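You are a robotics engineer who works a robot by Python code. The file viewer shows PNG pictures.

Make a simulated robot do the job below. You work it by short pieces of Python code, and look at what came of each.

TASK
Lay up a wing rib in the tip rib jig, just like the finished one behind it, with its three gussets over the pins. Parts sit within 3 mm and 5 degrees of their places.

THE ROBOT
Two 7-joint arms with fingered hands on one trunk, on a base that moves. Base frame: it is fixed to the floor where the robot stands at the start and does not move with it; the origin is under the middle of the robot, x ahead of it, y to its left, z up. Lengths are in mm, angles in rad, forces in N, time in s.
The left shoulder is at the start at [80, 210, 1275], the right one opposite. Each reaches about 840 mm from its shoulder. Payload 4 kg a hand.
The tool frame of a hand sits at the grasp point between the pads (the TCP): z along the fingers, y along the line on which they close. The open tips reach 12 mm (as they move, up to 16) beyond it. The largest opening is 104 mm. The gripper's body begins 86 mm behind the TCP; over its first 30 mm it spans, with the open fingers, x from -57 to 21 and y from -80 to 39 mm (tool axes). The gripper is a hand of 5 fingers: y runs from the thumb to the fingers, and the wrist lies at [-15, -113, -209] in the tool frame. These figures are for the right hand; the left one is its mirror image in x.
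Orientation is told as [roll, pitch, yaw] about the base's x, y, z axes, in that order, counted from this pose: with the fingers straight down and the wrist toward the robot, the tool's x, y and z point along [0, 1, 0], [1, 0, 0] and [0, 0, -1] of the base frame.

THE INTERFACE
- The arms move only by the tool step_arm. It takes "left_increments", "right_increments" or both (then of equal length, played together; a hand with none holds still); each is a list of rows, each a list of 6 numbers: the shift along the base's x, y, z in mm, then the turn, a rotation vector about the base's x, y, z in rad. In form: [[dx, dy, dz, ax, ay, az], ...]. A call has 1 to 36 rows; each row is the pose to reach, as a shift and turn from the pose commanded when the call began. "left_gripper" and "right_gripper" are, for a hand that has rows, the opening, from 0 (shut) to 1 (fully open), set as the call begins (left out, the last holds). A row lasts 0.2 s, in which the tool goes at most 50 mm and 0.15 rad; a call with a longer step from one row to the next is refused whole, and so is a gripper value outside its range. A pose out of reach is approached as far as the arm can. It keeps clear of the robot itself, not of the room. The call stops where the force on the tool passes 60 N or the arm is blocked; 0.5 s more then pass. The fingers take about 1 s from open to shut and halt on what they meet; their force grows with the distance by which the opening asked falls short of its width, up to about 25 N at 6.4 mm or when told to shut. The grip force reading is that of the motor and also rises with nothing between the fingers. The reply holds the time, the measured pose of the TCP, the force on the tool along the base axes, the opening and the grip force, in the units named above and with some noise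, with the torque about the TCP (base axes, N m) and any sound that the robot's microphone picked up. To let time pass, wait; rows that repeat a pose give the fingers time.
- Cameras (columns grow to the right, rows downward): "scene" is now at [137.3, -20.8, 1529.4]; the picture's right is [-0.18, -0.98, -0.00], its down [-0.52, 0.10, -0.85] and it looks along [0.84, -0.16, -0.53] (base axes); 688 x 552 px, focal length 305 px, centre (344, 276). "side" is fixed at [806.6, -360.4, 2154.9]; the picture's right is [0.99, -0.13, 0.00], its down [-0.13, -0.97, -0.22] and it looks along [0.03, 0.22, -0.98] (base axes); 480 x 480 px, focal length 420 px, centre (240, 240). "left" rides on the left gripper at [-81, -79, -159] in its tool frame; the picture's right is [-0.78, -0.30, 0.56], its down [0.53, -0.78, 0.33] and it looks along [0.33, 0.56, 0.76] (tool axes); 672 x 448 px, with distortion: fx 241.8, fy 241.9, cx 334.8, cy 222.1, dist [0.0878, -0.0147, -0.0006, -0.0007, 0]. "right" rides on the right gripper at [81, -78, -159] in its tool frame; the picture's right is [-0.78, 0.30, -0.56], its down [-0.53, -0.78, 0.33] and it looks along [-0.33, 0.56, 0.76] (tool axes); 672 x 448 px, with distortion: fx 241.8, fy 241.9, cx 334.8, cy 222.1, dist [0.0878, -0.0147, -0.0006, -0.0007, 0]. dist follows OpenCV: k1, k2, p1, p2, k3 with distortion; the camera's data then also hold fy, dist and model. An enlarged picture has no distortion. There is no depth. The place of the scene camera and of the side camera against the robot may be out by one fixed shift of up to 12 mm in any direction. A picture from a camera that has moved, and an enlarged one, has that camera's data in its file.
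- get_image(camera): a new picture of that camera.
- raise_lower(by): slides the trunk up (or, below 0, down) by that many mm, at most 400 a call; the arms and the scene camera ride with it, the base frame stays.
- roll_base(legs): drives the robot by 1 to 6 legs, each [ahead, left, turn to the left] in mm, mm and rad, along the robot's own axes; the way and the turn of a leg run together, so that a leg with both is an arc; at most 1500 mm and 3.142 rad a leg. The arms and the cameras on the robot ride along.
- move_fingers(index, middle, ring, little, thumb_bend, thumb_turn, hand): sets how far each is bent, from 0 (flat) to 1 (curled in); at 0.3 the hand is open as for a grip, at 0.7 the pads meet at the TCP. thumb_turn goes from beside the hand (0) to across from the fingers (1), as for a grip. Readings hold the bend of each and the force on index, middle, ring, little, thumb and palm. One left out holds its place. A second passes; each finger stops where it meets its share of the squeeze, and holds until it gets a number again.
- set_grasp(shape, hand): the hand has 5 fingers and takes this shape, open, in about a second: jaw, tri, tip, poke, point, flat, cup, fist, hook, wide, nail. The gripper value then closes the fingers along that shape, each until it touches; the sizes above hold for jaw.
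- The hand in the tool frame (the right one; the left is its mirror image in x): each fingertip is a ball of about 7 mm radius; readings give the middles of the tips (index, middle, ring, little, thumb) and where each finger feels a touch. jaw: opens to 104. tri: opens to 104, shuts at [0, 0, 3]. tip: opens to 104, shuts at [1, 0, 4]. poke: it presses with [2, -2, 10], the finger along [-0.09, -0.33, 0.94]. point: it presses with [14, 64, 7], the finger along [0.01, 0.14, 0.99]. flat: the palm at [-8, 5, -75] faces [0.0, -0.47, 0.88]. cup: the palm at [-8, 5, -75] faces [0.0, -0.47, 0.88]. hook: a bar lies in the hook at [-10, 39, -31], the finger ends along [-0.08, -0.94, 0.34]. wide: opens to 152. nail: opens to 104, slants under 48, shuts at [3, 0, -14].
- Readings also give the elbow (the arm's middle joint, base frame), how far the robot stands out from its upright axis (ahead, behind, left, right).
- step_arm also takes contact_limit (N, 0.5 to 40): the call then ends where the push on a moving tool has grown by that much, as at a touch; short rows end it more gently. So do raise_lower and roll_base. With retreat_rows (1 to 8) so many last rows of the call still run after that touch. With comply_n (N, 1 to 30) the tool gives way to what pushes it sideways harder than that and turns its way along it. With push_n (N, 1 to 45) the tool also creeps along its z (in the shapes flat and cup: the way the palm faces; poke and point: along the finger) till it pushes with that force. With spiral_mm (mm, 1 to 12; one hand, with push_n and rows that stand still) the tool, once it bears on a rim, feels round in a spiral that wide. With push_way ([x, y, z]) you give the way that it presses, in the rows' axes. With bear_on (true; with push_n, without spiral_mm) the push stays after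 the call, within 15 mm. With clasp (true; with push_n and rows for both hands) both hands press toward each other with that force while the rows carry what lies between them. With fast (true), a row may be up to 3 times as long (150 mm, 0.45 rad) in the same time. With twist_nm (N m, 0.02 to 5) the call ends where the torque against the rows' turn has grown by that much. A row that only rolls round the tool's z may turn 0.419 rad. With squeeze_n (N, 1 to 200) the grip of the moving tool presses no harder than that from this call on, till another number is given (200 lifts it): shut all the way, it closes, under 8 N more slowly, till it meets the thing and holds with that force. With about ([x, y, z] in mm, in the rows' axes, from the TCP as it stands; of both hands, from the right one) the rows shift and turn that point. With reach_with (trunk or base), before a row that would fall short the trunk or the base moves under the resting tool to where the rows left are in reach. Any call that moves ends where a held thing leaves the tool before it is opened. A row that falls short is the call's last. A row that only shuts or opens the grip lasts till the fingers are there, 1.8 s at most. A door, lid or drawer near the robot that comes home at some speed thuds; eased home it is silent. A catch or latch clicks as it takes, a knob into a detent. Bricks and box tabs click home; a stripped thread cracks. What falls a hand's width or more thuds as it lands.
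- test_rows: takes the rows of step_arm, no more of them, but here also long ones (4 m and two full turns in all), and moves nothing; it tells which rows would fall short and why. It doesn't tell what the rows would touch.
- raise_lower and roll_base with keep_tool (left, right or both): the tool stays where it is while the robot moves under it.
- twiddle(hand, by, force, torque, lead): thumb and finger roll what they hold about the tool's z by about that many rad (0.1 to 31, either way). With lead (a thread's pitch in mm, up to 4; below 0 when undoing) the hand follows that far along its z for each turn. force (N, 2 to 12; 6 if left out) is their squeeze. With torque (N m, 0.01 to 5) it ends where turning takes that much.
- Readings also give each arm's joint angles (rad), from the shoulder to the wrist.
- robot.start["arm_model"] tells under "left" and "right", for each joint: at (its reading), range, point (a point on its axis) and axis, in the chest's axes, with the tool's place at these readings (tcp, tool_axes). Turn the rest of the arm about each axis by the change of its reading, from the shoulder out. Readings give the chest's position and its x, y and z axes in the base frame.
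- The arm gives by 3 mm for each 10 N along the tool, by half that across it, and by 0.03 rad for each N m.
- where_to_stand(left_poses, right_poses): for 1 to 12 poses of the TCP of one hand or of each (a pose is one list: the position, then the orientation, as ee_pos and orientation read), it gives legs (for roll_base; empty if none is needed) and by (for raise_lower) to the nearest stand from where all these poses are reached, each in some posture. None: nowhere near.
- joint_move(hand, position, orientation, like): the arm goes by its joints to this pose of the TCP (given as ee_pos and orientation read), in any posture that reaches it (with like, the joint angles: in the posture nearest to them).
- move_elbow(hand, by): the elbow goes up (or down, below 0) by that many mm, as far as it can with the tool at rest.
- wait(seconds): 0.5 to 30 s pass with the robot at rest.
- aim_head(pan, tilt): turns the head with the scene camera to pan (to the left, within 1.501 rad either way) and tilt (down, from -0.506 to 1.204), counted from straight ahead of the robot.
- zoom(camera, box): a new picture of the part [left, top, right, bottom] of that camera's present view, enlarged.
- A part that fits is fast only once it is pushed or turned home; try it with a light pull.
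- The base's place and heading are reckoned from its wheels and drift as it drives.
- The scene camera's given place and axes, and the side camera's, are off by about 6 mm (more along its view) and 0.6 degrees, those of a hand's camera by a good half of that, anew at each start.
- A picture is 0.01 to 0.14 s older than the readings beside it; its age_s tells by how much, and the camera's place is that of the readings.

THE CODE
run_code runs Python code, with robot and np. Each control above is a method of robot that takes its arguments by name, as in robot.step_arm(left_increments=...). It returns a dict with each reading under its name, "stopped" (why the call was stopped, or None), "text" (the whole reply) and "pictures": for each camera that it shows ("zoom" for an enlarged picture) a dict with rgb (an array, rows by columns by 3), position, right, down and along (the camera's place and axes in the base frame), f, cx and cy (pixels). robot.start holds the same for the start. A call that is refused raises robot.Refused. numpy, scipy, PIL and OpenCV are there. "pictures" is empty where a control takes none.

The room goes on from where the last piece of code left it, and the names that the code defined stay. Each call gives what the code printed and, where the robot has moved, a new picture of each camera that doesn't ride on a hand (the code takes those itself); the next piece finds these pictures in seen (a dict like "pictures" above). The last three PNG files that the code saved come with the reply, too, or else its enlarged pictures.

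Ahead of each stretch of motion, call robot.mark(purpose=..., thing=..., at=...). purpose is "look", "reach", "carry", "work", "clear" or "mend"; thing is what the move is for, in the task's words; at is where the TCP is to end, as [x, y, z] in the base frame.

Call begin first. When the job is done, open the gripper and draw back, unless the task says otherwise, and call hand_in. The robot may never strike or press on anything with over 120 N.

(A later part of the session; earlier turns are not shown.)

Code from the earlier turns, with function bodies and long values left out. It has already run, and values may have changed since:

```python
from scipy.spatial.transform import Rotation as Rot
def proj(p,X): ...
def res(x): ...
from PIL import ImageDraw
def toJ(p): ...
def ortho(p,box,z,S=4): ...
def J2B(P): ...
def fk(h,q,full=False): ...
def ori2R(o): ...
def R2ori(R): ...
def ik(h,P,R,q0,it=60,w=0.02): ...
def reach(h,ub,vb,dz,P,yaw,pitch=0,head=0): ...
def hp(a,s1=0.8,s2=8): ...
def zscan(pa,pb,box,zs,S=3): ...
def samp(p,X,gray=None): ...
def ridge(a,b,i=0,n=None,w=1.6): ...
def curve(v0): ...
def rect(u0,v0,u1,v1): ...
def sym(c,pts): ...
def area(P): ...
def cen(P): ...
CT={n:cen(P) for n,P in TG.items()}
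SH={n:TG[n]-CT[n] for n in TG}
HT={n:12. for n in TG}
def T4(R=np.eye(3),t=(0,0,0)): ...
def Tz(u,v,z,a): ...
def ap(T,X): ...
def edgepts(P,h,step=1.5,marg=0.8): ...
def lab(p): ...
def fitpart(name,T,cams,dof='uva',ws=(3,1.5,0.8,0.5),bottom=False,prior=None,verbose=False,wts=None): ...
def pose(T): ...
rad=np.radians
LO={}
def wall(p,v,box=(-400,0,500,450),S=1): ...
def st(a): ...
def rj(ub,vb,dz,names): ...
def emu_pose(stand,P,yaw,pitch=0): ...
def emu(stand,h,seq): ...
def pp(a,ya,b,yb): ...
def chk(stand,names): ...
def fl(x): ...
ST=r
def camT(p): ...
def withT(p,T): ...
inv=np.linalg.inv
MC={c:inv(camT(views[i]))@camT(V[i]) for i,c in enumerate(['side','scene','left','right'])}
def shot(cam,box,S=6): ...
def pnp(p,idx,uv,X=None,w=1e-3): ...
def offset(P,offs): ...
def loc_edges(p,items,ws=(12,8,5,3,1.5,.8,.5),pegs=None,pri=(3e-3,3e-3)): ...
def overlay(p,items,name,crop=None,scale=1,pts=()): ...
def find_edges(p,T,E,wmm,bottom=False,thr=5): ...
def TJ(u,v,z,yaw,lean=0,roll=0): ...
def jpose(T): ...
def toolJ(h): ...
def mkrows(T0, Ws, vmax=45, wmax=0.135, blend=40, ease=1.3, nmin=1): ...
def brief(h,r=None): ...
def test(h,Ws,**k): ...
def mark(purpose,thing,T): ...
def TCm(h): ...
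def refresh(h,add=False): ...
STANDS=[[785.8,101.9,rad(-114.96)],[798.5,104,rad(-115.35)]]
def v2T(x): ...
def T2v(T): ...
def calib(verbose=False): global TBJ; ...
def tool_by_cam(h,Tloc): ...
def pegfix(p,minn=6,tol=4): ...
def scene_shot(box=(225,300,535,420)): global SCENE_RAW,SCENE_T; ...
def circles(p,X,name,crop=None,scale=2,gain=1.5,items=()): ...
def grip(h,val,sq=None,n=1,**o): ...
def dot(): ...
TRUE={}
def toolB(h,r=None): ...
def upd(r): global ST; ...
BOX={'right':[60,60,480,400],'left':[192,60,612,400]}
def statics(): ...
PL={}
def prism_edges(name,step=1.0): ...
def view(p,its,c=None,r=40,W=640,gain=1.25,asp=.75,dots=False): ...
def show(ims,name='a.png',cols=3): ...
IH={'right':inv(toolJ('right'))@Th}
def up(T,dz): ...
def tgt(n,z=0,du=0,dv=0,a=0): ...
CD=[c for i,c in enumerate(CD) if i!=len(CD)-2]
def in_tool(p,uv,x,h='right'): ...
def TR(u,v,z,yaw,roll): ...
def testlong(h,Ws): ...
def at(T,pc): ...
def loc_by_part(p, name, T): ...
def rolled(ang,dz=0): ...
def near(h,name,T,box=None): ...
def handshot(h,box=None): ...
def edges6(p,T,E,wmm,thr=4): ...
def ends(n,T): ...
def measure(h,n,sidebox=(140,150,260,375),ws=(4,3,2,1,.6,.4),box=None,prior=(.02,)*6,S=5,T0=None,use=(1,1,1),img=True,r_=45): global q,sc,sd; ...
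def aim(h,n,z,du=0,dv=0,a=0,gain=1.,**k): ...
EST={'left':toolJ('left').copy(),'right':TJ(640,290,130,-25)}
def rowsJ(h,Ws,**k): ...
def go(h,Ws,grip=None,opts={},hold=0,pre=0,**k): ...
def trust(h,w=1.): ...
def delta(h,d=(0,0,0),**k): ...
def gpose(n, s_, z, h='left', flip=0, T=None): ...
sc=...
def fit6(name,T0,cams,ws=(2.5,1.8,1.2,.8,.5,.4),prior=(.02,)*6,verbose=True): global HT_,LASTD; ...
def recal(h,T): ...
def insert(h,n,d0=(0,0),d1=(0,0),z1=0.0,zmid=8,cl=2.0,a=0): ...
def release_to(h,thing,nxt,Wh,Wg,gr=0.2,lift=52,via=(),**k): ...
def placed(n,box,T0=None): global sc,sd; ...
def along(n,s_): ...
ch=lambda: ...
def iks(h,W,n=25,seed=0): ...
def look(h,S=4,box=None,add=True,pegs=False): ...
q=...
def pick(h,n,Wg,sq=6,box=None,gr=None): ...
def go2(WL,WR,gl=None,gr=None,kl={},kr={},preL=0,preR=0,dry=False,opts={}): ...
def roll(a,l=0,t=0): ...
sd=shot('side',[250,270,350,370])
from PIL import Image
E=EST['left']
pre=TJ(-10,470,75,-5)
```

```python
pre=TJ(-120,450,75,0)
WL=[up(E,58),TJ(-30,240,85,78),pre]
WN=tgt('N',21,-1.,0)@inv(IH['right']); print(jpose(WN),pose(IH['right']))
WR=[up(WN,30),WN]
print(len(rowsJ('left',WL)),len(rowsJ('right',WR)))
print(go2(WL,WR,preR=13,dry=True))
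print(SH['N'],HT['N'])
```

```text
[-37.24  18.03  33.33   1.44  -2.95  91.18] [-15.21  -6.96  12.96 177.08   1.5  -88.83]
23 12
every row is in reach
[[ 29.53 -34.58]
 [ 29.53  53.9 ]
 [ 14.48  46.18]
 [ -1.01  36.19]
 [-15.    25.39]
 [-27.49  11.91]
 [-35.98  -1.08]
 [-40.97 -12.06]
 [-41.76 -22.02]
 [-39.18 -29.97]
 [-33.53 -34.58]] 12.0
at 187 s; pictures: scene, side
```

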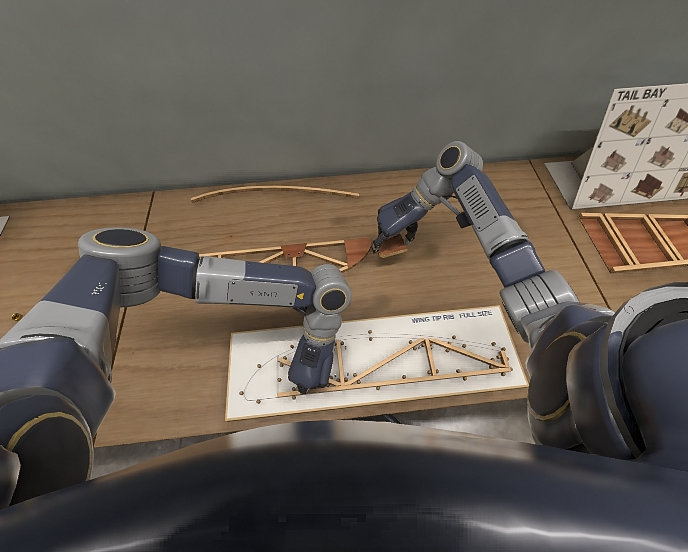

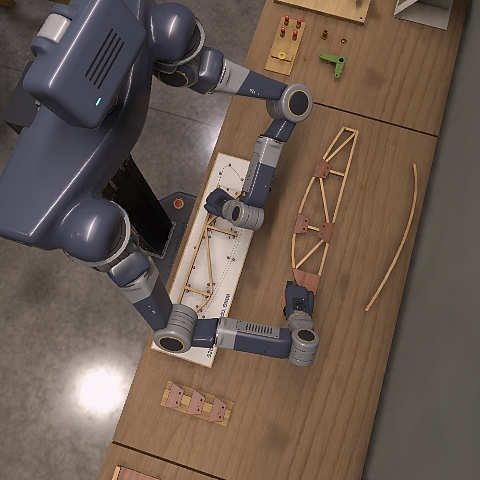

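```python
z=handshot('right',[120,100,480,400])
T=fit6('N',toolJ('right')@IH['right'],[z],ws=(4,3,2,1,.6,.4),prior=(.3,.3,.3,.02,.02,.05))
print(pose(inv(toolJ('right'))@T))
dd=pose(inv(IH['right'])@inv(toolJ('right'))@T); print(dd)
if np.abs(dd[:3]).max()<3 and np.abs(dd[3:]).max()<5:
    IH['right']=inv(toolJ('right'))@T
    WN=tgt('N',23,-1.,0)@inv(IH['right']); WR=[up(WN,28),WN]
    mark('clear','front diagonal',up(E,58))
    grip('left',.18)
    mark('carry','nose block',tgt('N',4)@inv(IH['right']))
    r=go2(WL,WR,preR=13)
    print(r['text'][-300:]); print(ST['left_joint angles'],ST['left_fingertips'])
    T=measure('right','N',(190,140,270,250),r_=65)
```

```text
fit N [294.27 327.83  49.81  -2.75   0.61  11.25] sd [0.11 0.16 0.24 0.2  0.2  0.09] | right [97 47 16] 0.06
[-14.98  -7.42  11.76 177.44   1.57 -88.11]
[ 0.49 -0.28  1.17  0.34 -0.03 -0.72]
left t=188.9 stop: None J [ 71.31  41.78  12.28  -0.61   0.65 152.92] F [-0.55 -0.48 -0.2 ] open 17.2 gf 0.0 ff [0.0, 0.0, 0.0, 0.0, 0.0, 0.0] chestz 1357.0
  tips [[-9.0, 16.2, 3.9], [8.9, 15.7, 4.2], [24.5, -8.1, -56.7], [36.1, -8.1, -64.5], [0.1, -17.2, 2.9]]
left t=195.1 stop: None J [-120.75  448.2    73.66   -0.44   -0.12   -0.22] F [0.14 0.4  0.2 ] open 17.2 gf 0.0 ff [0.1, 0.1, 0.0, 0.1, 0.0, 0.0] chestz 1357.4
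right t=195.1 stop: None J [-38.62  19.27  33.15   1.53  -2.33  91.68] F [ 0.14  0.4  -0.4 ] open 67.2 gf 5.9 ff [5.7, 0.1, 0.1, 0.1, 5.8, 0.1] chestz 1357.4
[0.698, -3.316]
trunk travel left (down, up): [-732.0, 108.0]
robot x, y, heading: [588.1, 72.7, -0.445]
stands out: [680.0, 270.0, 474.0, 293.0]
chest position: [588.6, 72.7, 1357.4]
chest axes: [[0.9043, -0.4268, -0.0021], [0.4268, 0.9043, -0.001], [0.0023, 0.0, 1.0]]
head pan, tilt: [-0.099, 1.1]
[0.625, 1.473, -2.194, 1.197, -2.138, 0.501, -2.03] [[-9.0, 16.2, 3.9], [8.9, 15.7, 4.2], [25.5, -6.4, -55.8], [35.1, -7.9, -62.1], [0.1, -17.2, 2.9]]
 look right edges 78 0.04 (few) 72 0.05 tool [-38.48  19.69  33.26   1.54  -2.33  91.68] vs reading [ 0.14  0.42  0.11  0.   -0.   -0.  ]
scene pegs 8 err 0.08 moved [ 0.59 -1.37  0.35 -0.11 -0.04  0.02]
 fit N [-31.65  35.06  21.98  -1.47  -0.14   0.36] sd [0.08 0.08 0.14 0.16 0.16 0.1 ] | right [89 43  8] 0.03 ; side [77 24  8] 0.15 ; scene [42  3  0] 0.23
  err [-1.71  1.03 21.98 -1.47 -0.14  0.36]
  ends err [[-1.5   1.03 22.86]
 [-2.03  1.15 20.75]]
  inhand [-14.69  -7.6   11.68 176.24   1.73 -88.69]
at 195 s; pictures: scene, side, dot.png, a.png
```

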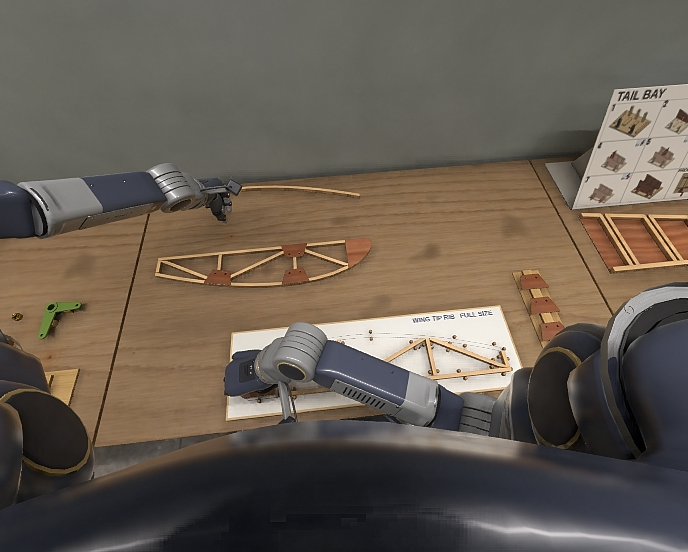

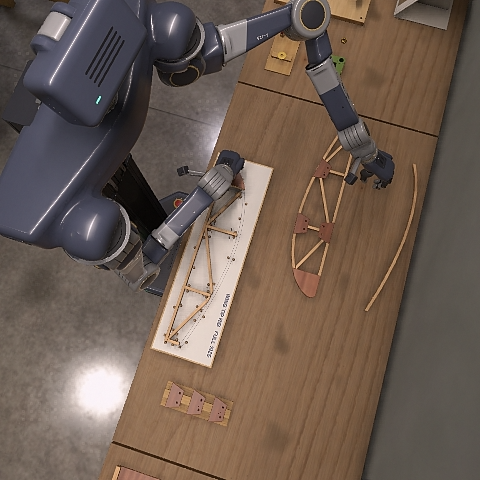

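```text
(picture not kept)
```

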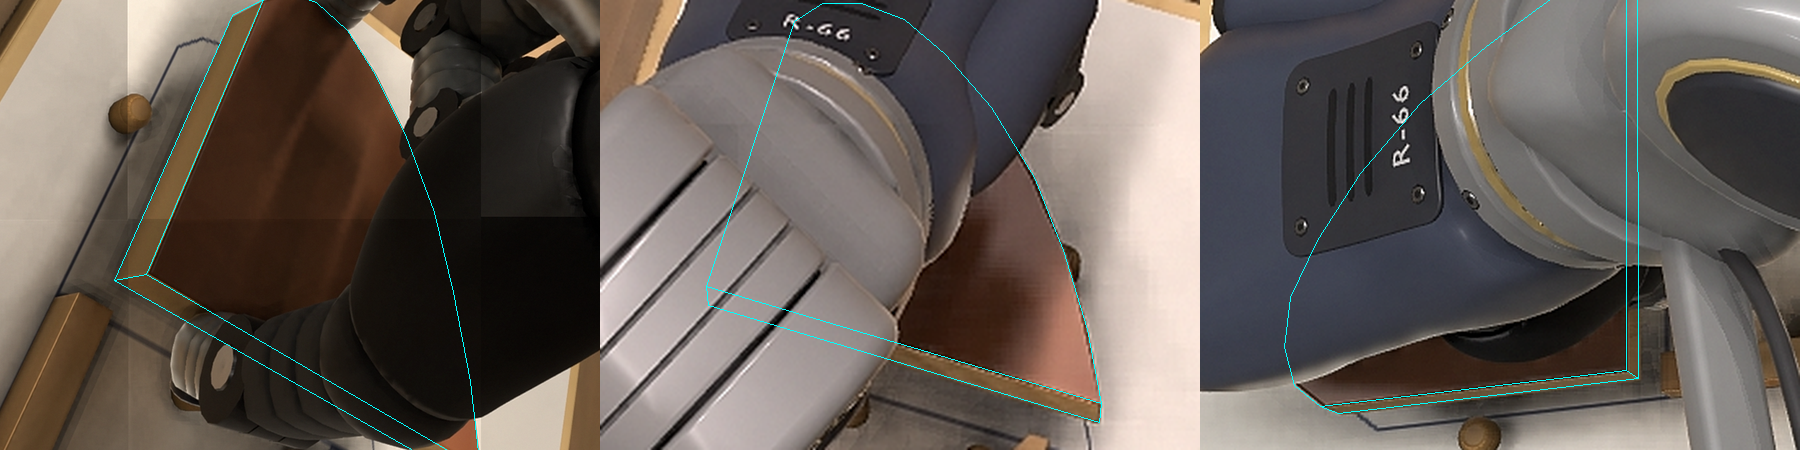

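```python
PL['D1']=tgt('D1',0,.6,.1)
im=view(q,[('N',T),('LC',PL['LC']),('D1',PL['D1'])],r=130,W=1300); show([im])
```

```text
at 195 s; pictures: a.png
```

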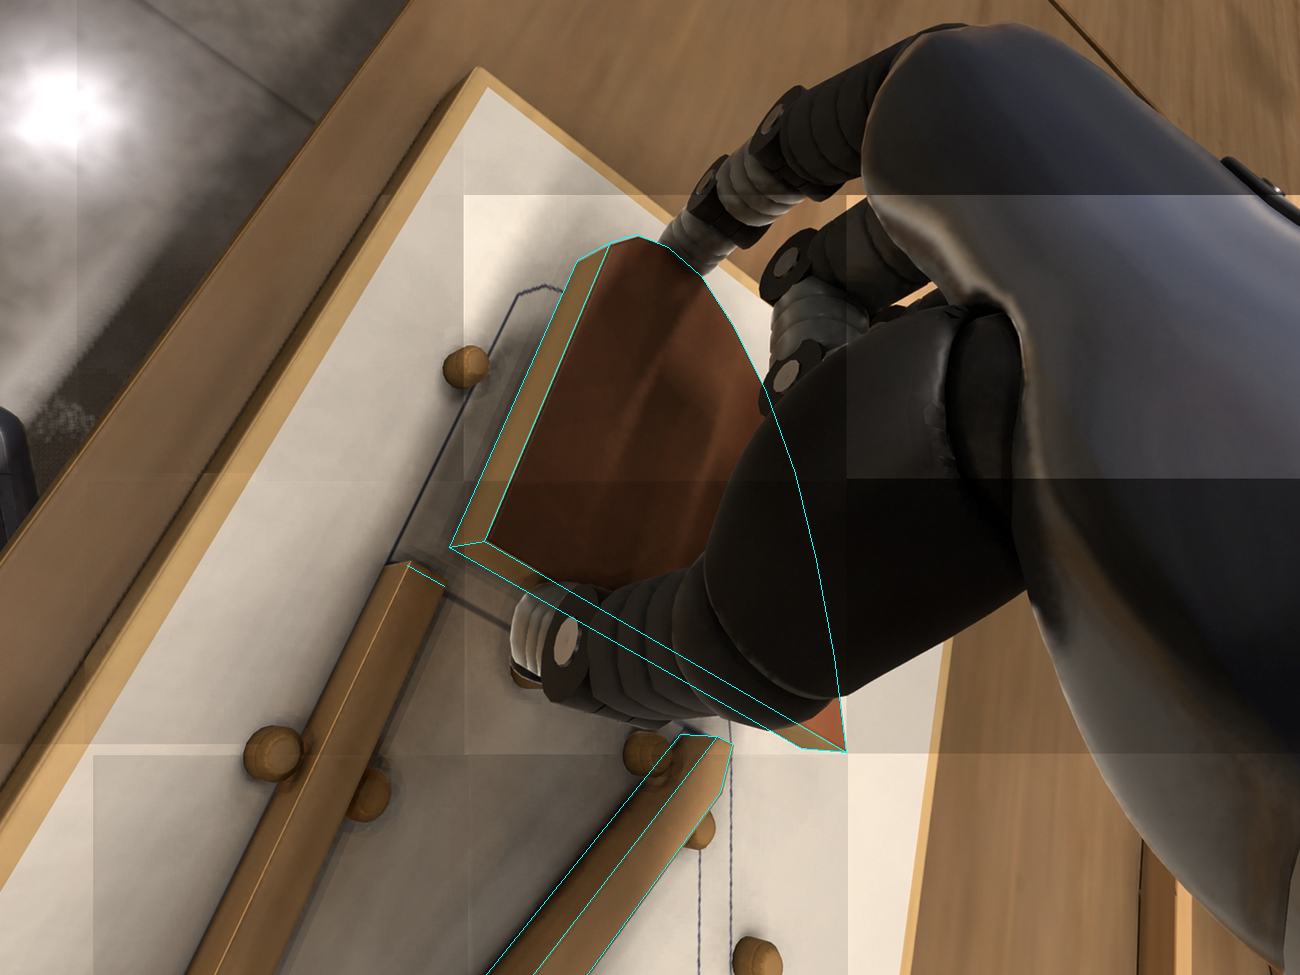

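```python
_pf=pegfix
def look(h,S=4,box=None,add=True,pegs=False,minn=4):
    p=shot(h,box or BOX[h],S); p=withT(p,toolJ(h)@TCm(h)@MC[h]); o=(pegfix(p) or pegfix(p,minn=minn)) if pegs else None
    if o is not None:
        q=o[0]; msg='pegs %d err %.2f'%(len(o[1]),o[3].mean())
        if pegs=='both' or len(o[1])<10:
            q,n,e=loc_edges(q,statics(),ws=(.8,.5),pegs=(o[1],o[2]),pri=(.05,.05)); msg+=' edges %d %.2f'%(n,e)
    else:
        q,n,e=loc_edges(p,statics(),ws=(4,3,1.5,.8,.5),pri=(.1,.1)); msg='edges %d %.2f'%(n,e)
        if n<400:
            q,n,e=loc_edges(p,statics(),ws=(4,3,1.5,.8,.5),pri=(.15,2.5)); msg+=' (few) %d %.2f'%(n,e); add=False
    T=tool_by_cam(h,camT(q)); d=jpose(T)-jpose(toolJ(h)); TRUE[h]=T
    if add: CD.append((h,p['Traw'],camT(q),len(STANDS)-1,1))
    print(' look',h,msg,'tool',jpose(T),'vs reading',d); dot(); return q
T=measure('right','N',(190,140,270,250),r_=65,img=False)
tips=ap(inv(IH['right']),np.array(ST['right_fingertips'])[[0,4]]); print('tips in N frame',tips+[*CT['N'],0])
```

```text
look right edges 115 0.11 (few) 111 0.06 tool [-38.52  20.01  32.28   1.53  -2.49  91.68] vs reading [-0.04  0.32 -0.98 -0.   -0.16 -0.  ]
scene pegs 8 err 0.08 moved [-0.02  0.12 -0.02  0.01  0.   -0.  ]
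 fit N [-31.61  35.25  21.3   -1.44  -0.4    0.28] sd [0.08 0.09 0.14 0.17 0.18 0.1 ] | right [90 36  8] 0.03 ; side [77 24  8] 0.10 ; scene [42  3  0] 0.27
  err [-1.68  1.21 21.3  -1.44 -0.4   0.28]
  ends err [[-1.51  1.22 22.15]
 [-1.92  1.31 20.2 ]]
  inhand [-14.54  -7.66  11.43 176.11   1.99 -88.62]
tips in N frame [[-77.36  17.42   7.17]
 [  5.22  20.06   6.47]]
at 195 s; pictures: dot.png
```

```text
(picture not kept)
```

```python
trust('right',.75)
def tN(z,du,dv,pitch,roll_=0.3): return tgt('N',z,du,dv)@T4(Rot.from_euler('xy',[rad(roll_),rad(pitch)]).as_matrix())
r=go('right',[tN(15.5,-.9,0,3.5)@inv(IH['right'])],hold=1)
T=measure('right','N',(190,140,270,250),r_=65)
```

```text
off command [-1.    1.71 -1.97] [ 0.05  0.11 -0.22]
right t=196.2 stop: None J [-35.73  18.98  27.45   5.02  -4.41  91.46] F [-0.68 -0.43 -0.4 ] open 67.2 gf 6.1 ff [5.8, 0.1, 0.0, 0.0, 5.8, 0.0] chestz 1356.6
 look right edges 121 0.07 (few) 112 0.07 tool [-36.18  19.7   25.7    5.02  -4.47  91.46] vs reading [-0.45  0.72 -1.75 -0.   -0.06  0.  ]
scene pegs 10 err 0.09 moved [-0.37 -0.23  0.12 -0.01  0.04 -0.01]
 fit N [-29.91  35.3   14.95   0.34   2.99   0.29] sd [0.07 0.08 0.12 0.16 0.16 0.09] | right [88 42  8] 0.03 ; side [83 25  7] 0.18 ; scene [32  0  0] 0.09
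  err [ 0.03  1.27 14.95  0.34  2.99  0.29]
  ends err [[ 0.2   1.26 14.85]
 [-0.24  1.38 14.1 ]]
  inhand [-14.55  -7.69  11.28 175.99   2.13 -88.6 ]
at 196 s; pictures: scene, side, dot.png, a.png
```

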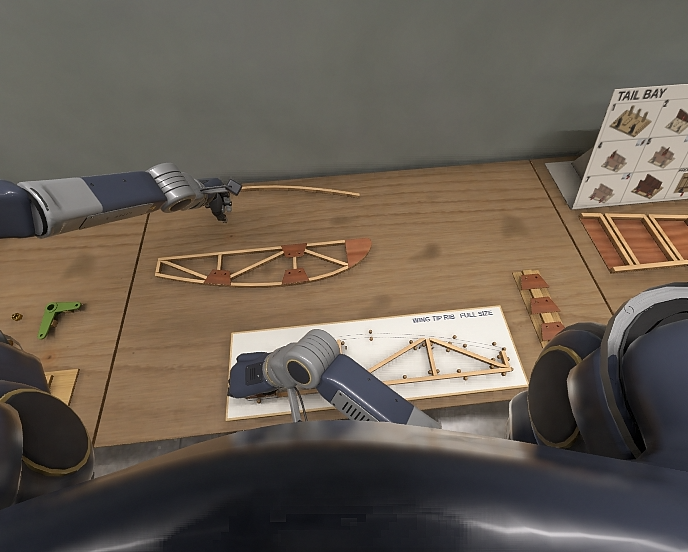

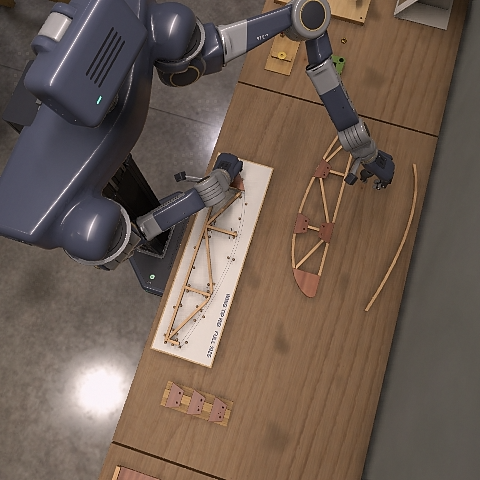

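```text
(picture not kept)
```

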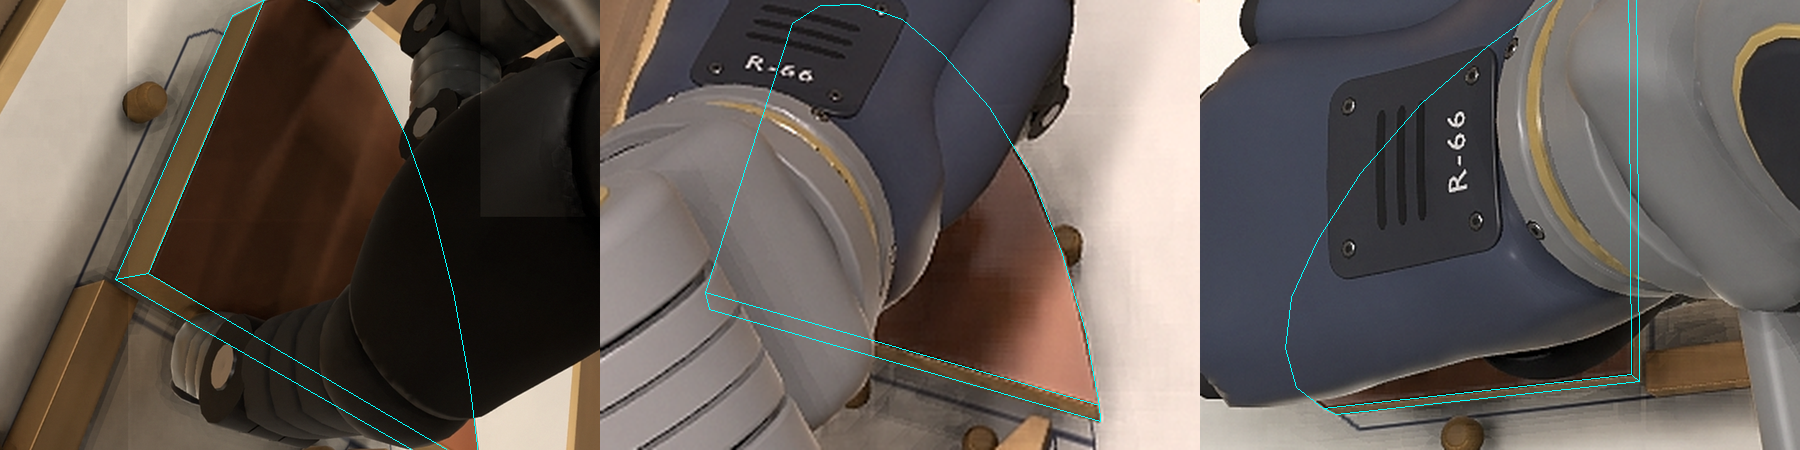

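```python
trust('right',.8)
I=inv(IH['right'])
r=go('right',[tN(10,-.6,0,3.6)@I,tN(3.2,-.5,0,3.8)@I],vmax=4,blend=2,opts={'contact_limit':2.})
T=measure('right','N',(190,140,270,250),r_=65)
print(ST['right_finger forces'], [ (k,ST[k]) for k in ST if 'right' in k and 'touch' in k])
```

```text
off command [ 0.9   1.2  -0.77] [-0.38 -0.15  0.34]
right t=198.0 stop: stopped in row 5 (right hand): the force on the tool changed by as much as was asked; the commanded pose now lies on the row's line, as far along as the tool got J [-36.37  17.48  14.33   5.71  -4.45  91.01] F [-0.2  -0.98  1.3 ] open 67.1 gf 5.8 ff [5.7, 0.0, 0.0, 0.0, 7.3, 0.1] chestz 1356.6
 look right edges 101 0.07 (few) 97 0.06 tool [-36.49  18.37  13.21   5.71  -4.51  91.01] vs reading [-0.12  0.89 -1.11 -0.   -0.06 -0.  ]
scene pegs 9 err 0.08 moved [-0.38  0.18  0.09 -0.    0.03  0.01]
 fit N [-30.04  33.92   2.72   0.35   3.95   0.41] sd [0.07 0.09 0.13 0.17 0.18 0.11] | right [86  6  8] 0.03 ; side [83  0  0] 0.07 ; scene [28  0  0] 0.10
  err [-0.1  -0.11  2.72  0.35  3.95  0.41]
  ends err [[ 0.13 -0.13  2.65]
 [-0.5   0.04  1.51]]
  inhand [-14.56  -7.85  10.95 175.91   1.82 -89.1 ]
[5.7, 0.0, 0.0, 0.0, 7.3, 0.1] [('right_touch', [[-0.4, 35.4, 4.3], None, None, None, [-0.3, -37.6, 4.9]])]
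at 198 s; pictures: scene, side, dot.png, a.png
```

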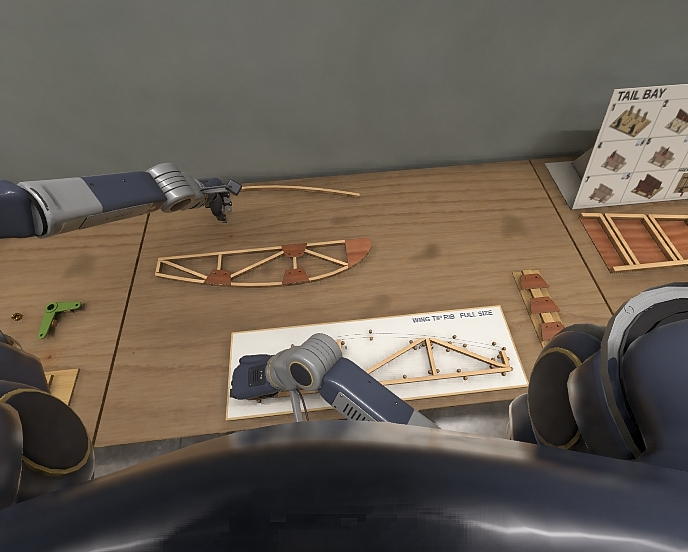

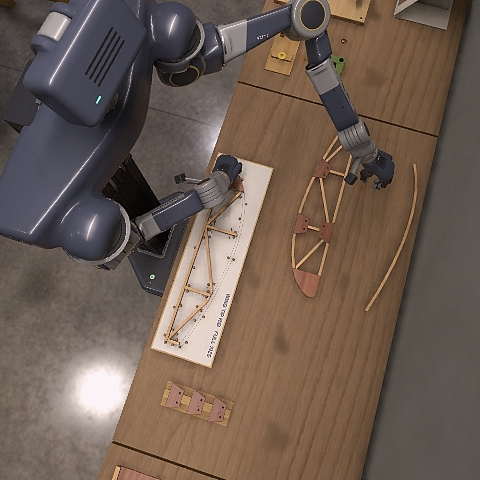

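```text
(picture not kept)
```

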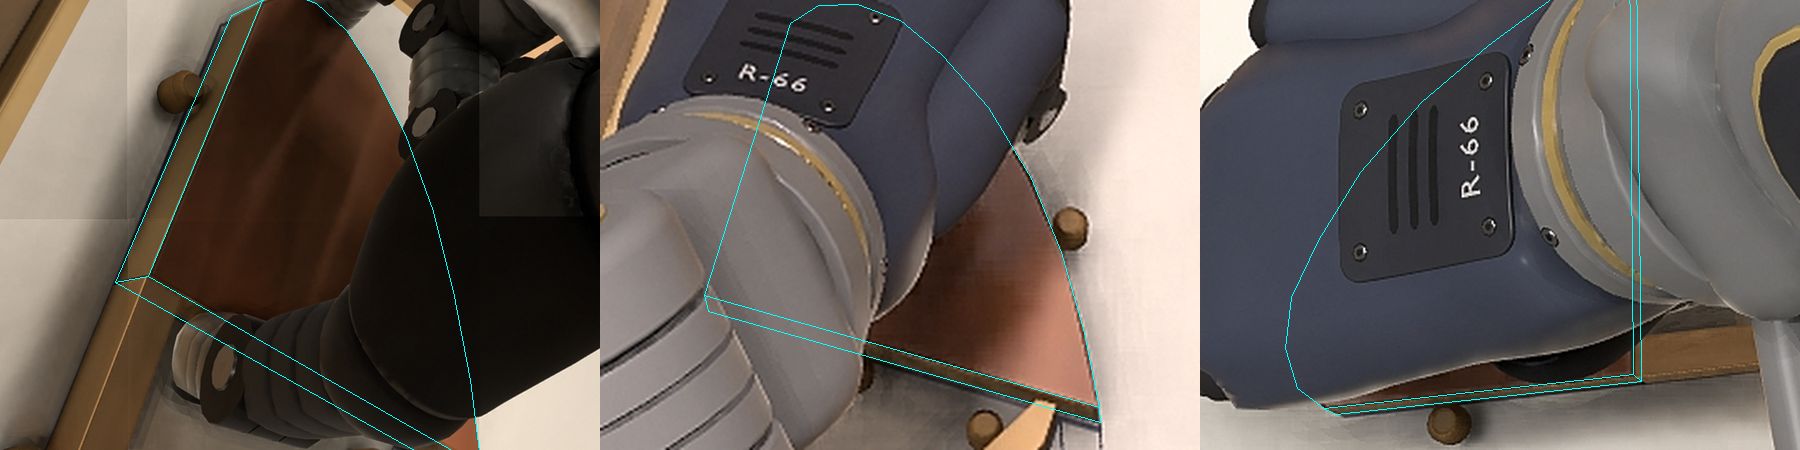

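```python
trust('right',.8); E=EST['right']
def chain(stand,seq):
    d=np.array([115,-176])-np.array(stand); Ws=[up(E,55)]
    for (u,v,z,y) in seq: Ws.append(TJ(u+d[0],v+d[1],z,y))
    # split turns
    out=[Ws[0]]; ys=[91]+[s[3] for s in seq]
    for i in range(1,len(Ws)):
        if abs(ys[i]-ys[i-1])>100:
            m=(Ws[i][:3,3]+Ws[i-1][:3,3])/2; out.append(TJ(m[0],m[1]+20,50,(ys[i]+ys[i-1])/2))
        out.append(Ws[i])
    return out
RK=[(644,79),(644,144),(644,209)]; TP=[(139.4,19),(139,97),(337,78)]
A=[(*RK[2],50,0),(*RK[2],-13,0),(*TP[2],6,169),(*RK[1],-13,180),(*TP[0],6,180),(*RK[0],-13,180),(*TP[1],6,2)]
C=[(*RK[0],50,180),(*RK[0],-13,180),(*TP[0],6,180),(*RK[1],-13,180),(*TP[1],6,2),(*RK[2],-13,0),(*TP[2],6,169)]
for st in [(250,-230),(300,-260),(250,-180)]:
  for nm,sq in (('A',A),('C',C)):
    try: print(st,nm,len(chain(st,sq)),testlong('right',chain(st,sq)))
    except Exception as e: print(st,nm,e)
dot()
```

```text
off command [-0.12  0.89 -1.11] [-0.   -0.06 -0.  ]
(250, -230) A 10 every row is in reach
(250, -230) C 10 right hand would fall short: row 2, 3, 4, 5, 6, 7, 10 (row 2: joint 1, 6 at its end (1 is at the shoulder); short by 36.0 mm and 0.105 rad; another posture of the arm reaches the last pose; with reach_with the robot looks for a place from which the rows are in reach)
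(300, -260) A 10 every row is in reach
(300, -260) C 10 right hand would fall short: row 2, 3, 4, 5, 6, 7, 9, 10 (row 2: joint 1 at its end (1 is at the shoulder); short by 268.0 mm and 0.803 rad; another posture of the arm reaches the last pose; with reach_with the robot looks for a place from which the rows are in reach)
(250, -180) A 10 every row is in reach
(250, -180) C 10 right hand would fall short: row 4, 5, 6, 10 (row 4: joint 1, 6 at its end (1 is at the shoulder); short by 311.0 mm and 0.0 rad; another posture of the arm reaches the last pose; with reach_with the robot looks for a place from which the rows are in reach)
at 198 s; pictures: scene, side, dot.png
```

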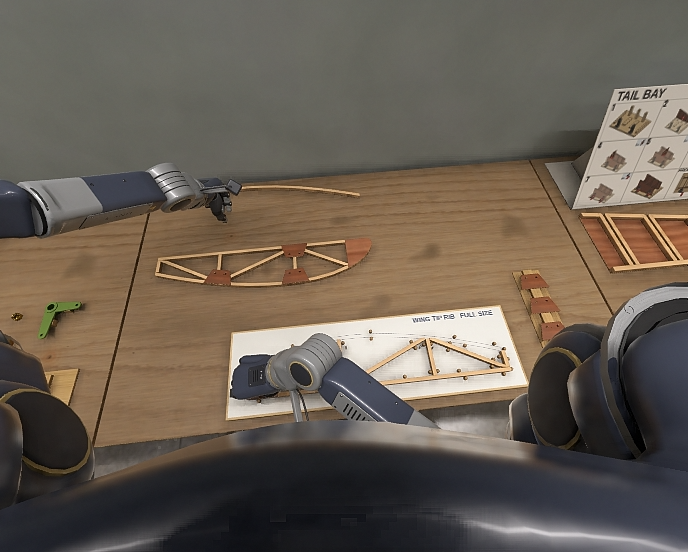

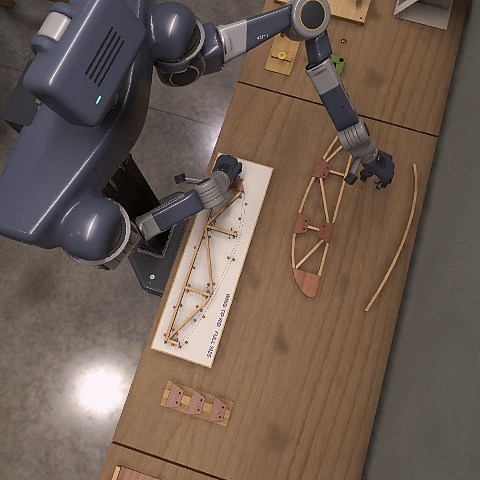

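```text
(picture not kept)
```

```python
WR=[up(E,55),TJ(250,210,72,45),TJ(509,263,70,0)]
print(test('right',WR))
mark('clear','nose block',up(E,55))
r=grip('right',.73)
mark('reach','gusset',WR[-1])
r=go('right',WR)
TN=placed('N',(190,140,270,250)); TD=placed('D1',(190,150,270,250)); TU=placed('U1',(180,190,260,270),T0=PL['U1'])
show([view(sd,[('N',TN),('D1',TD)],c=(20,45,6),r=120,W=900),view(sc,[('N',TN),('D1',TD)],c=(20,45,6),r=120,W=900)])
```

```text
every row is in reach
right t=199.2 stop: None J [-36.48  17.43  14.43   5.7   -4.46  91.01] F [-1.04 -0.38  0.9 ] open 75.5 gf 0.1 ff [0.0, 0.0, 0.0, 0.0, 1.8, 0.1] chestz 1356.6
  tips [[0.2, 44.4, 4.3], [-9.3, -2.7, -58.2], [-25.9, -4.9, -66.3], [-38.2, -5.7, -69.9], [-0.8, -47.1, 2.5]]
right t=203.5 stop: None J [509.51 265.06  71.43   0.33  -0.04  -0.06] F [-0.36 -0.17 -0.1 ] open 76.9 gf 0.0 ff [0.0, 0.1, 0.0, 0.0, 0.0, 0.1] chestz 1357.7
scene pegs 13 err 0.09 moved [ 0.18  0.88 -0.32  0.07 -0.02 -0.01]
  placed N err [-0.26 -0.14  1.33  0.    0.    0.31]
  ends err [[-0.07 -0.16  1.33]
 [-0.53 -0.03  1.33]]
scene pegs 13 err 0.09 moved [-0.05  0.42 -0.06  0.03  0.   -0.  ]
  placed D1 err [ 1.03 -0.   -0.02  0.    0.   -0.08]
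  ends err [[ 1.07  0.09 -0.02]
 [ 0.98 -0.09 -0.02]]
scene pegs 13 err 0.09 moved [ 0.05 -0.04 -0.02 -0.   -0.    0.  ]
  placed U1 err [ 0.03 -0.79 -0.23  0.    0.    0.66]
  ends err [[ 0.6  -0.79 -0.23]
 [-0.55 -0.79 -0.23]]
at 204 s; pictures: scene, side, a.png
```

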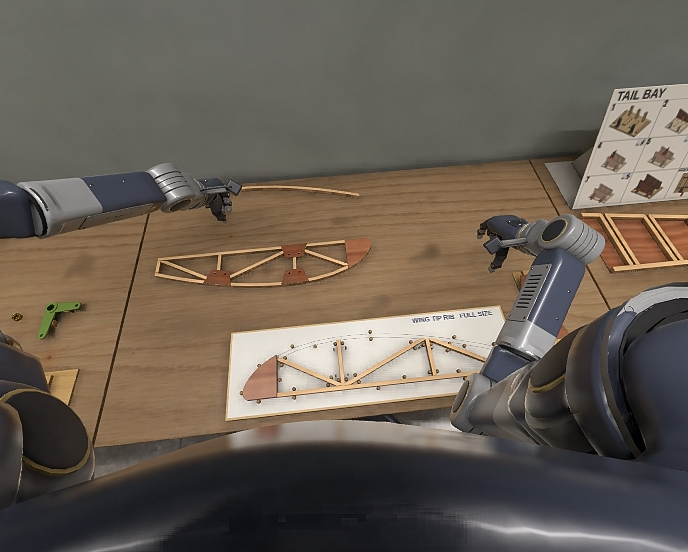

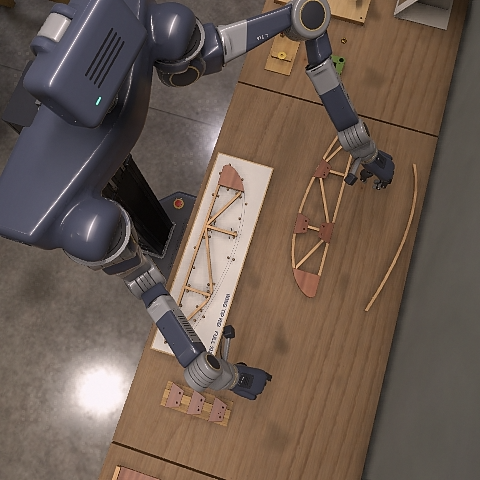

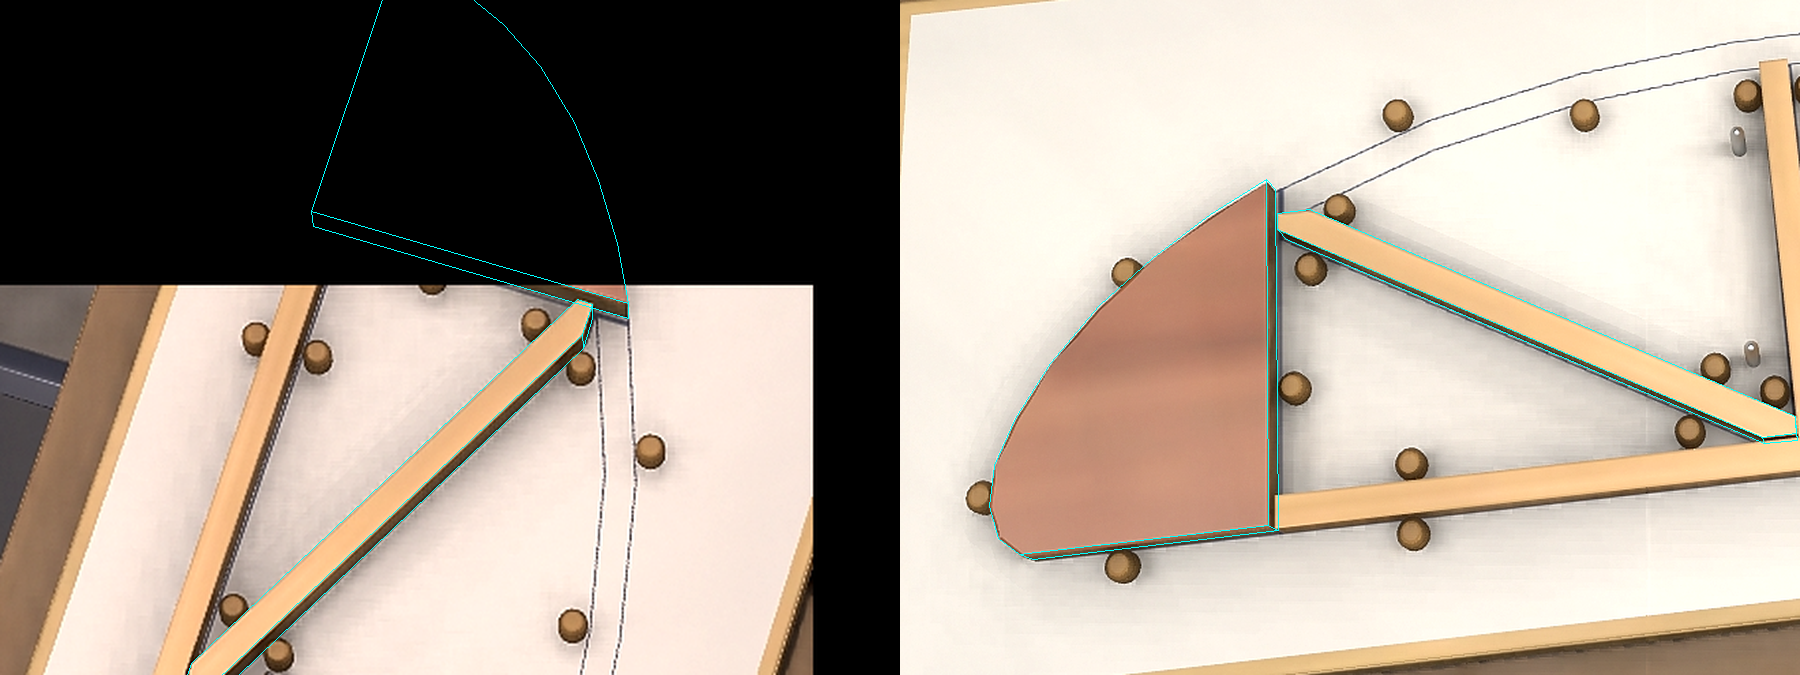

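```python
sd=shot('side',[205,150,265,210]); sc=scene_shot()
T=fit6('N',PL['N'],[sd,sc],ws=(1.5,1,.6,.4)); P=ap(T,np.c_[SH['N'],np.zeros(len(SH['N']))]); print(P)
show([view(sd,[('N',T)],r=65,W=900),view(sc,[('N',T)],r=65,W=900)])
```

```text
scene pegs 13 err 0.10 moved [-0.04  0.06 -0.    0.    0.    0.  ]
 fit N [-30.29  33.71   0.92  -0.9   -0.08   0.47] sd [0.1  0.06 0.32 0.41 0.29 0.11] | side [194  40  11] 0.15 ; scene [193  40   8] 0.09
[[ -0.47  -0.62   1.51]
 [ -1.19  87.85   0.11]
 [-16.18  80.01   0.21]
 [-31.59  69.89   0.35]
 [-45.49  58.98   0.5 ]
 [-57.87  45.39   0.69]
 [-66.26  32.34   0.89]
 [-71.16  21.32   1.05]
 [-71.87  11.36   1.21]
 [-69.22   3.43   1.34]
 [-63.54  -1.14   1.42]]
at 204 s; pictures: a.png
```

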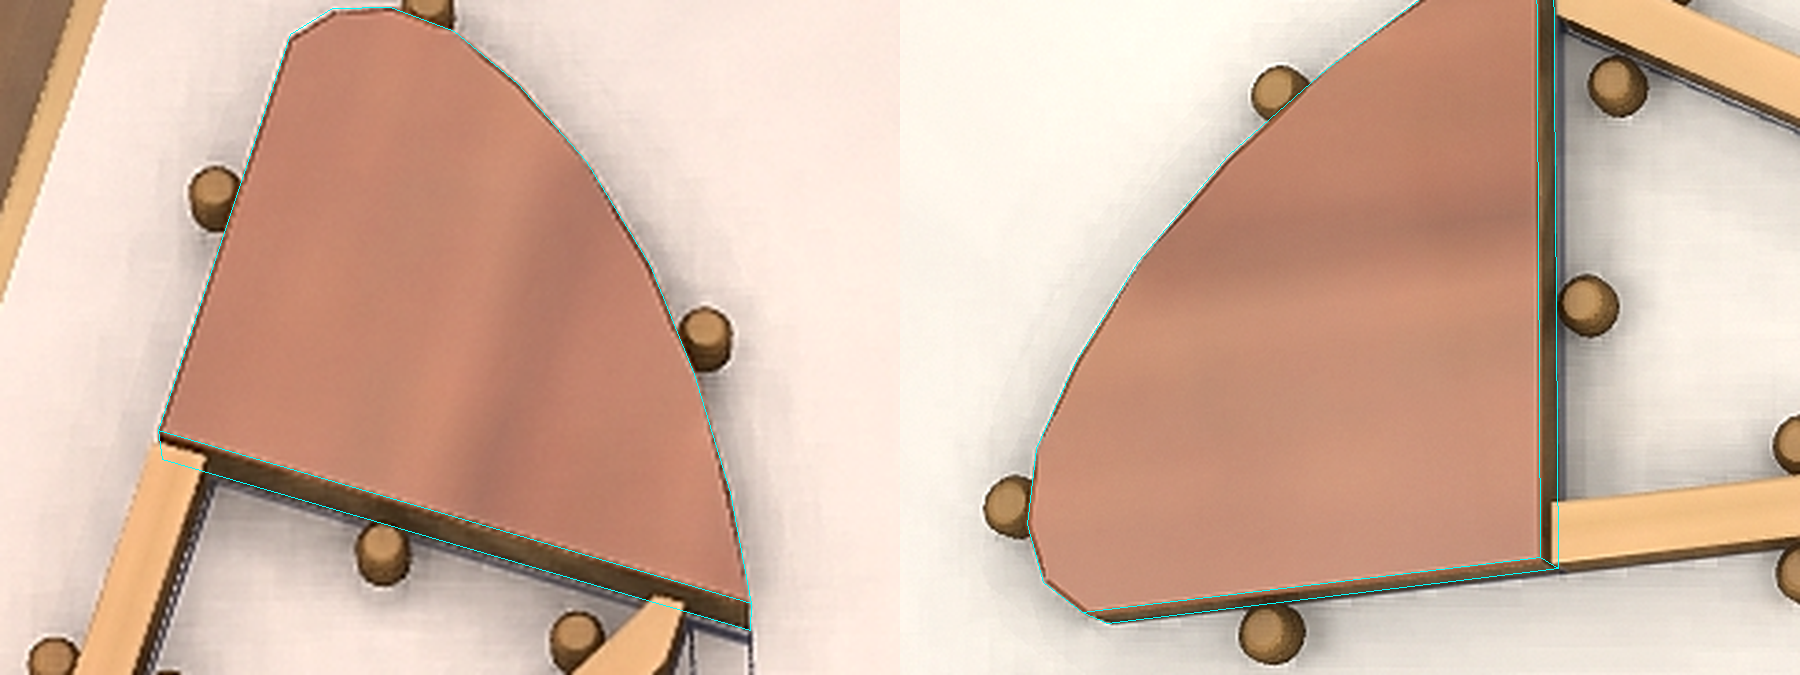

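```python
PL['N']=tgt('N',0,-.3,-.2,.35)
s2=shot('side',[60,120,240,330],4)
s3=shot('side',[350,150,450,330])
sc3=scene_shot()
Tu=fitpart('UC',LO['UC'],[s3],dof='uva',ws=(3,2,1,.6)); print(pose(Tu),pose(LO['UC']))
im=Image.fromarray(s2['rgb']).point(lambda x:min(255,int(x*1.8))); d=ImageDraw.Draw(im)
for zz,col in((-18,'red'),(-300,'yellow'),(-600,'lime')):
    for vv in(-176,-126,-76):
        uv=proj(s2,np.array([[15,vv,zz],[215,vv,zz]])); d.line([tuple(a) for a in uv],fill=col)
im.save('a.png')
im=Image.fromarray(s3['rgb']); d=ImageDraw.Draw(im); uv=proj(s3,np.array([[-300,646,-18],[300,646,-18]])); d.line([tuple(a) for a in uv],fill='red'); im.save('b.png')
print(s2['position'])
for dv in (50,60,70,80,90): print(dv,testlong('left',[TJ(-6,545-dv,40,-6),TJ(-6,572-dv,-4,-6)]))
```

```text
scene pegs 13 err 0.09 moved [ 0.1   0.19 -0.03  0.02 -0.01  0.  ]
[ -6.15 592.76 -18.     0.     0.    -0.47] [ -6.18 592.83 -18.     0.     0.    -0.47]
[ 417.15  211.12 1269.38]
50 every row is in reach
60 every row is in reach
70 every row is in reach
80 every row is in reach
90 every row is in reach
at 204 s; pictures: scene, side, a.png, b.png
```

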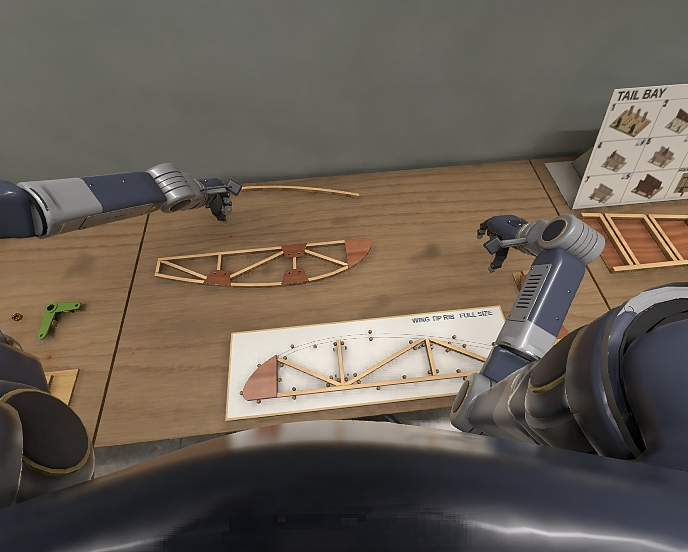

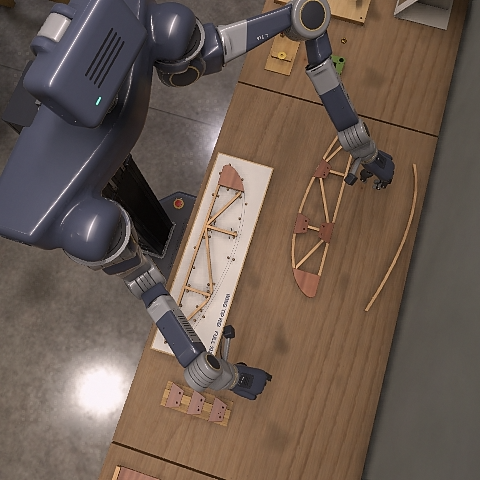

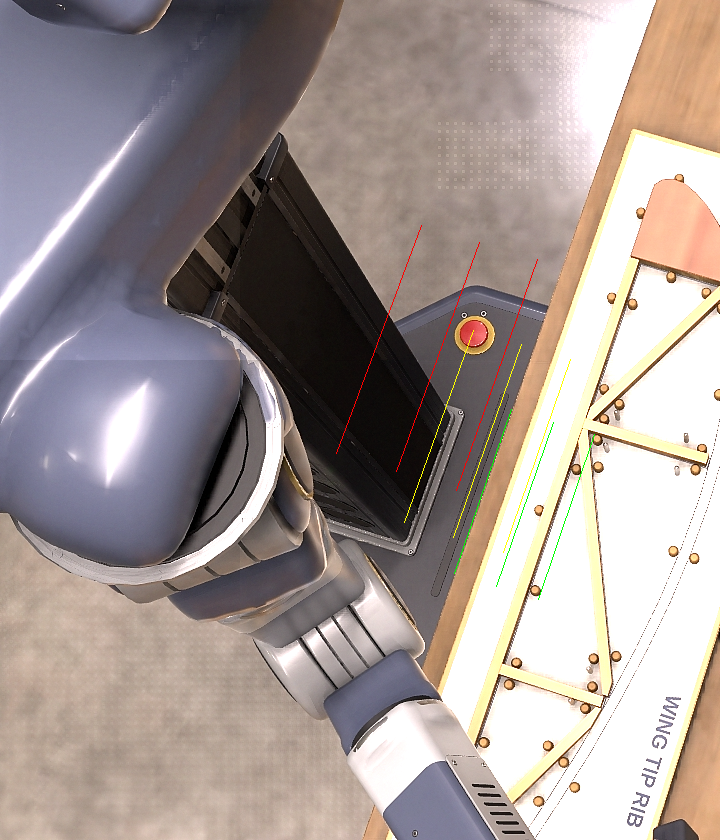

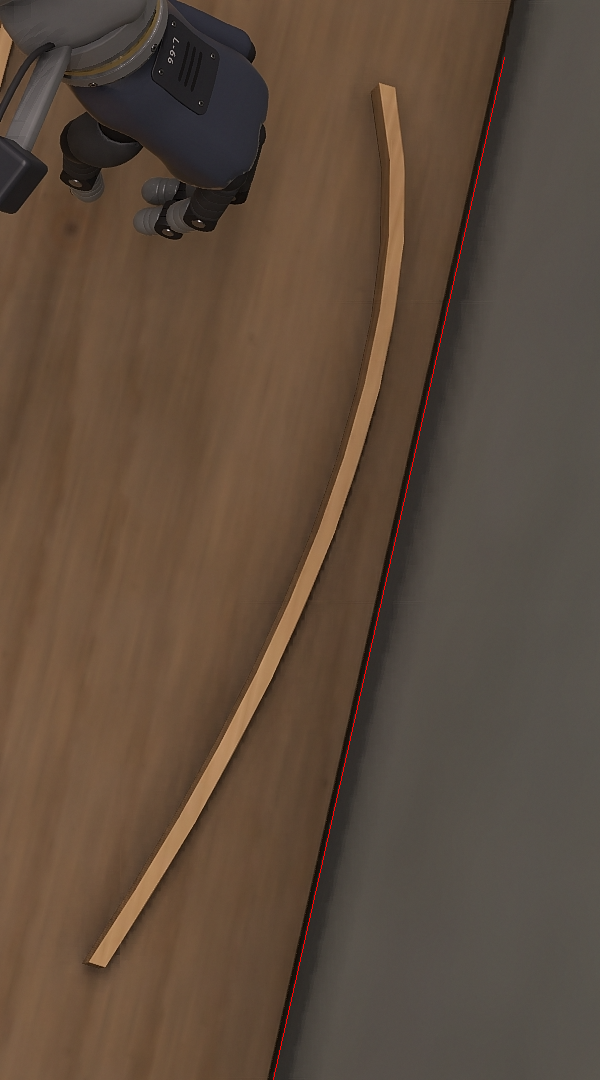

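```python
for dv in (0,15,30,40): print(dv,testlong('left',[TJ(-6,545-dv,40,-6),TJ(-6,572-dv,-4,-6)]))
P=ap(LO['UC'],np.c_[SH['UC'],np.zeros(len(SH['UC']))]); print(P[:,:2])
# centre of mass of the strip
from matplotlib.path import Path
```

```text
0 left hand would fall short: row 2 (row 2: joint 7 at its end (1 is at the shoulder); short by 27.0 mm and 0.0 rad; the last pose is in reach with the trunk moved by -100.0 mm; with reach_with the robot looks for a place from which the rows are in reach)
15 left hand would fall short: row 2 (row 2: joint 4, 7 at its end (1 is at the shoulder); short by 10.0 mm and 0.017 rad; the last pose is in reach with the trunk moved by -50.0 mm; with reach_with the robot looks for a place from which the rows are in reach)
30 every row is in reach
40 every row is in reach
[[-258.99  579.93]
 [-216.88  594.97]
 [-174.82  603.51]
 [-132.79  607.43]
 [ -90.79  608.49]
 [ -48.81  606.5 ]
 [  -6.85  602.48]
 [  35.09  596.16]
 [  77.01  587.81]
 [ 118.93  578.55]
 [ 160.83  567.15]
 [ 202.72  554.77]
 [ 244.6   540.77]
 [ 244.67  549.18]
 [ 202.79  563.13]
 [ 160.9   575.44]
 [ 119.    586.77]
 [  77.08  595.97]
 [  35.16  604.27]
 [  -6.79  610.53]
 [ -48.75  614.51]
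 [ -90.72  616.49]
 [-132.72  615.45]
 [-174.75  611.61]
 [-216.81  603.29]
 [-258.93  588.44]]
Traceback (most recent call last):
  File "code113", line 4, in <module>
    from matplotlib.path import Path
ModuleNotFoundError: No module named 'matplotlib'
at 204 s; pictures: scene, side
```

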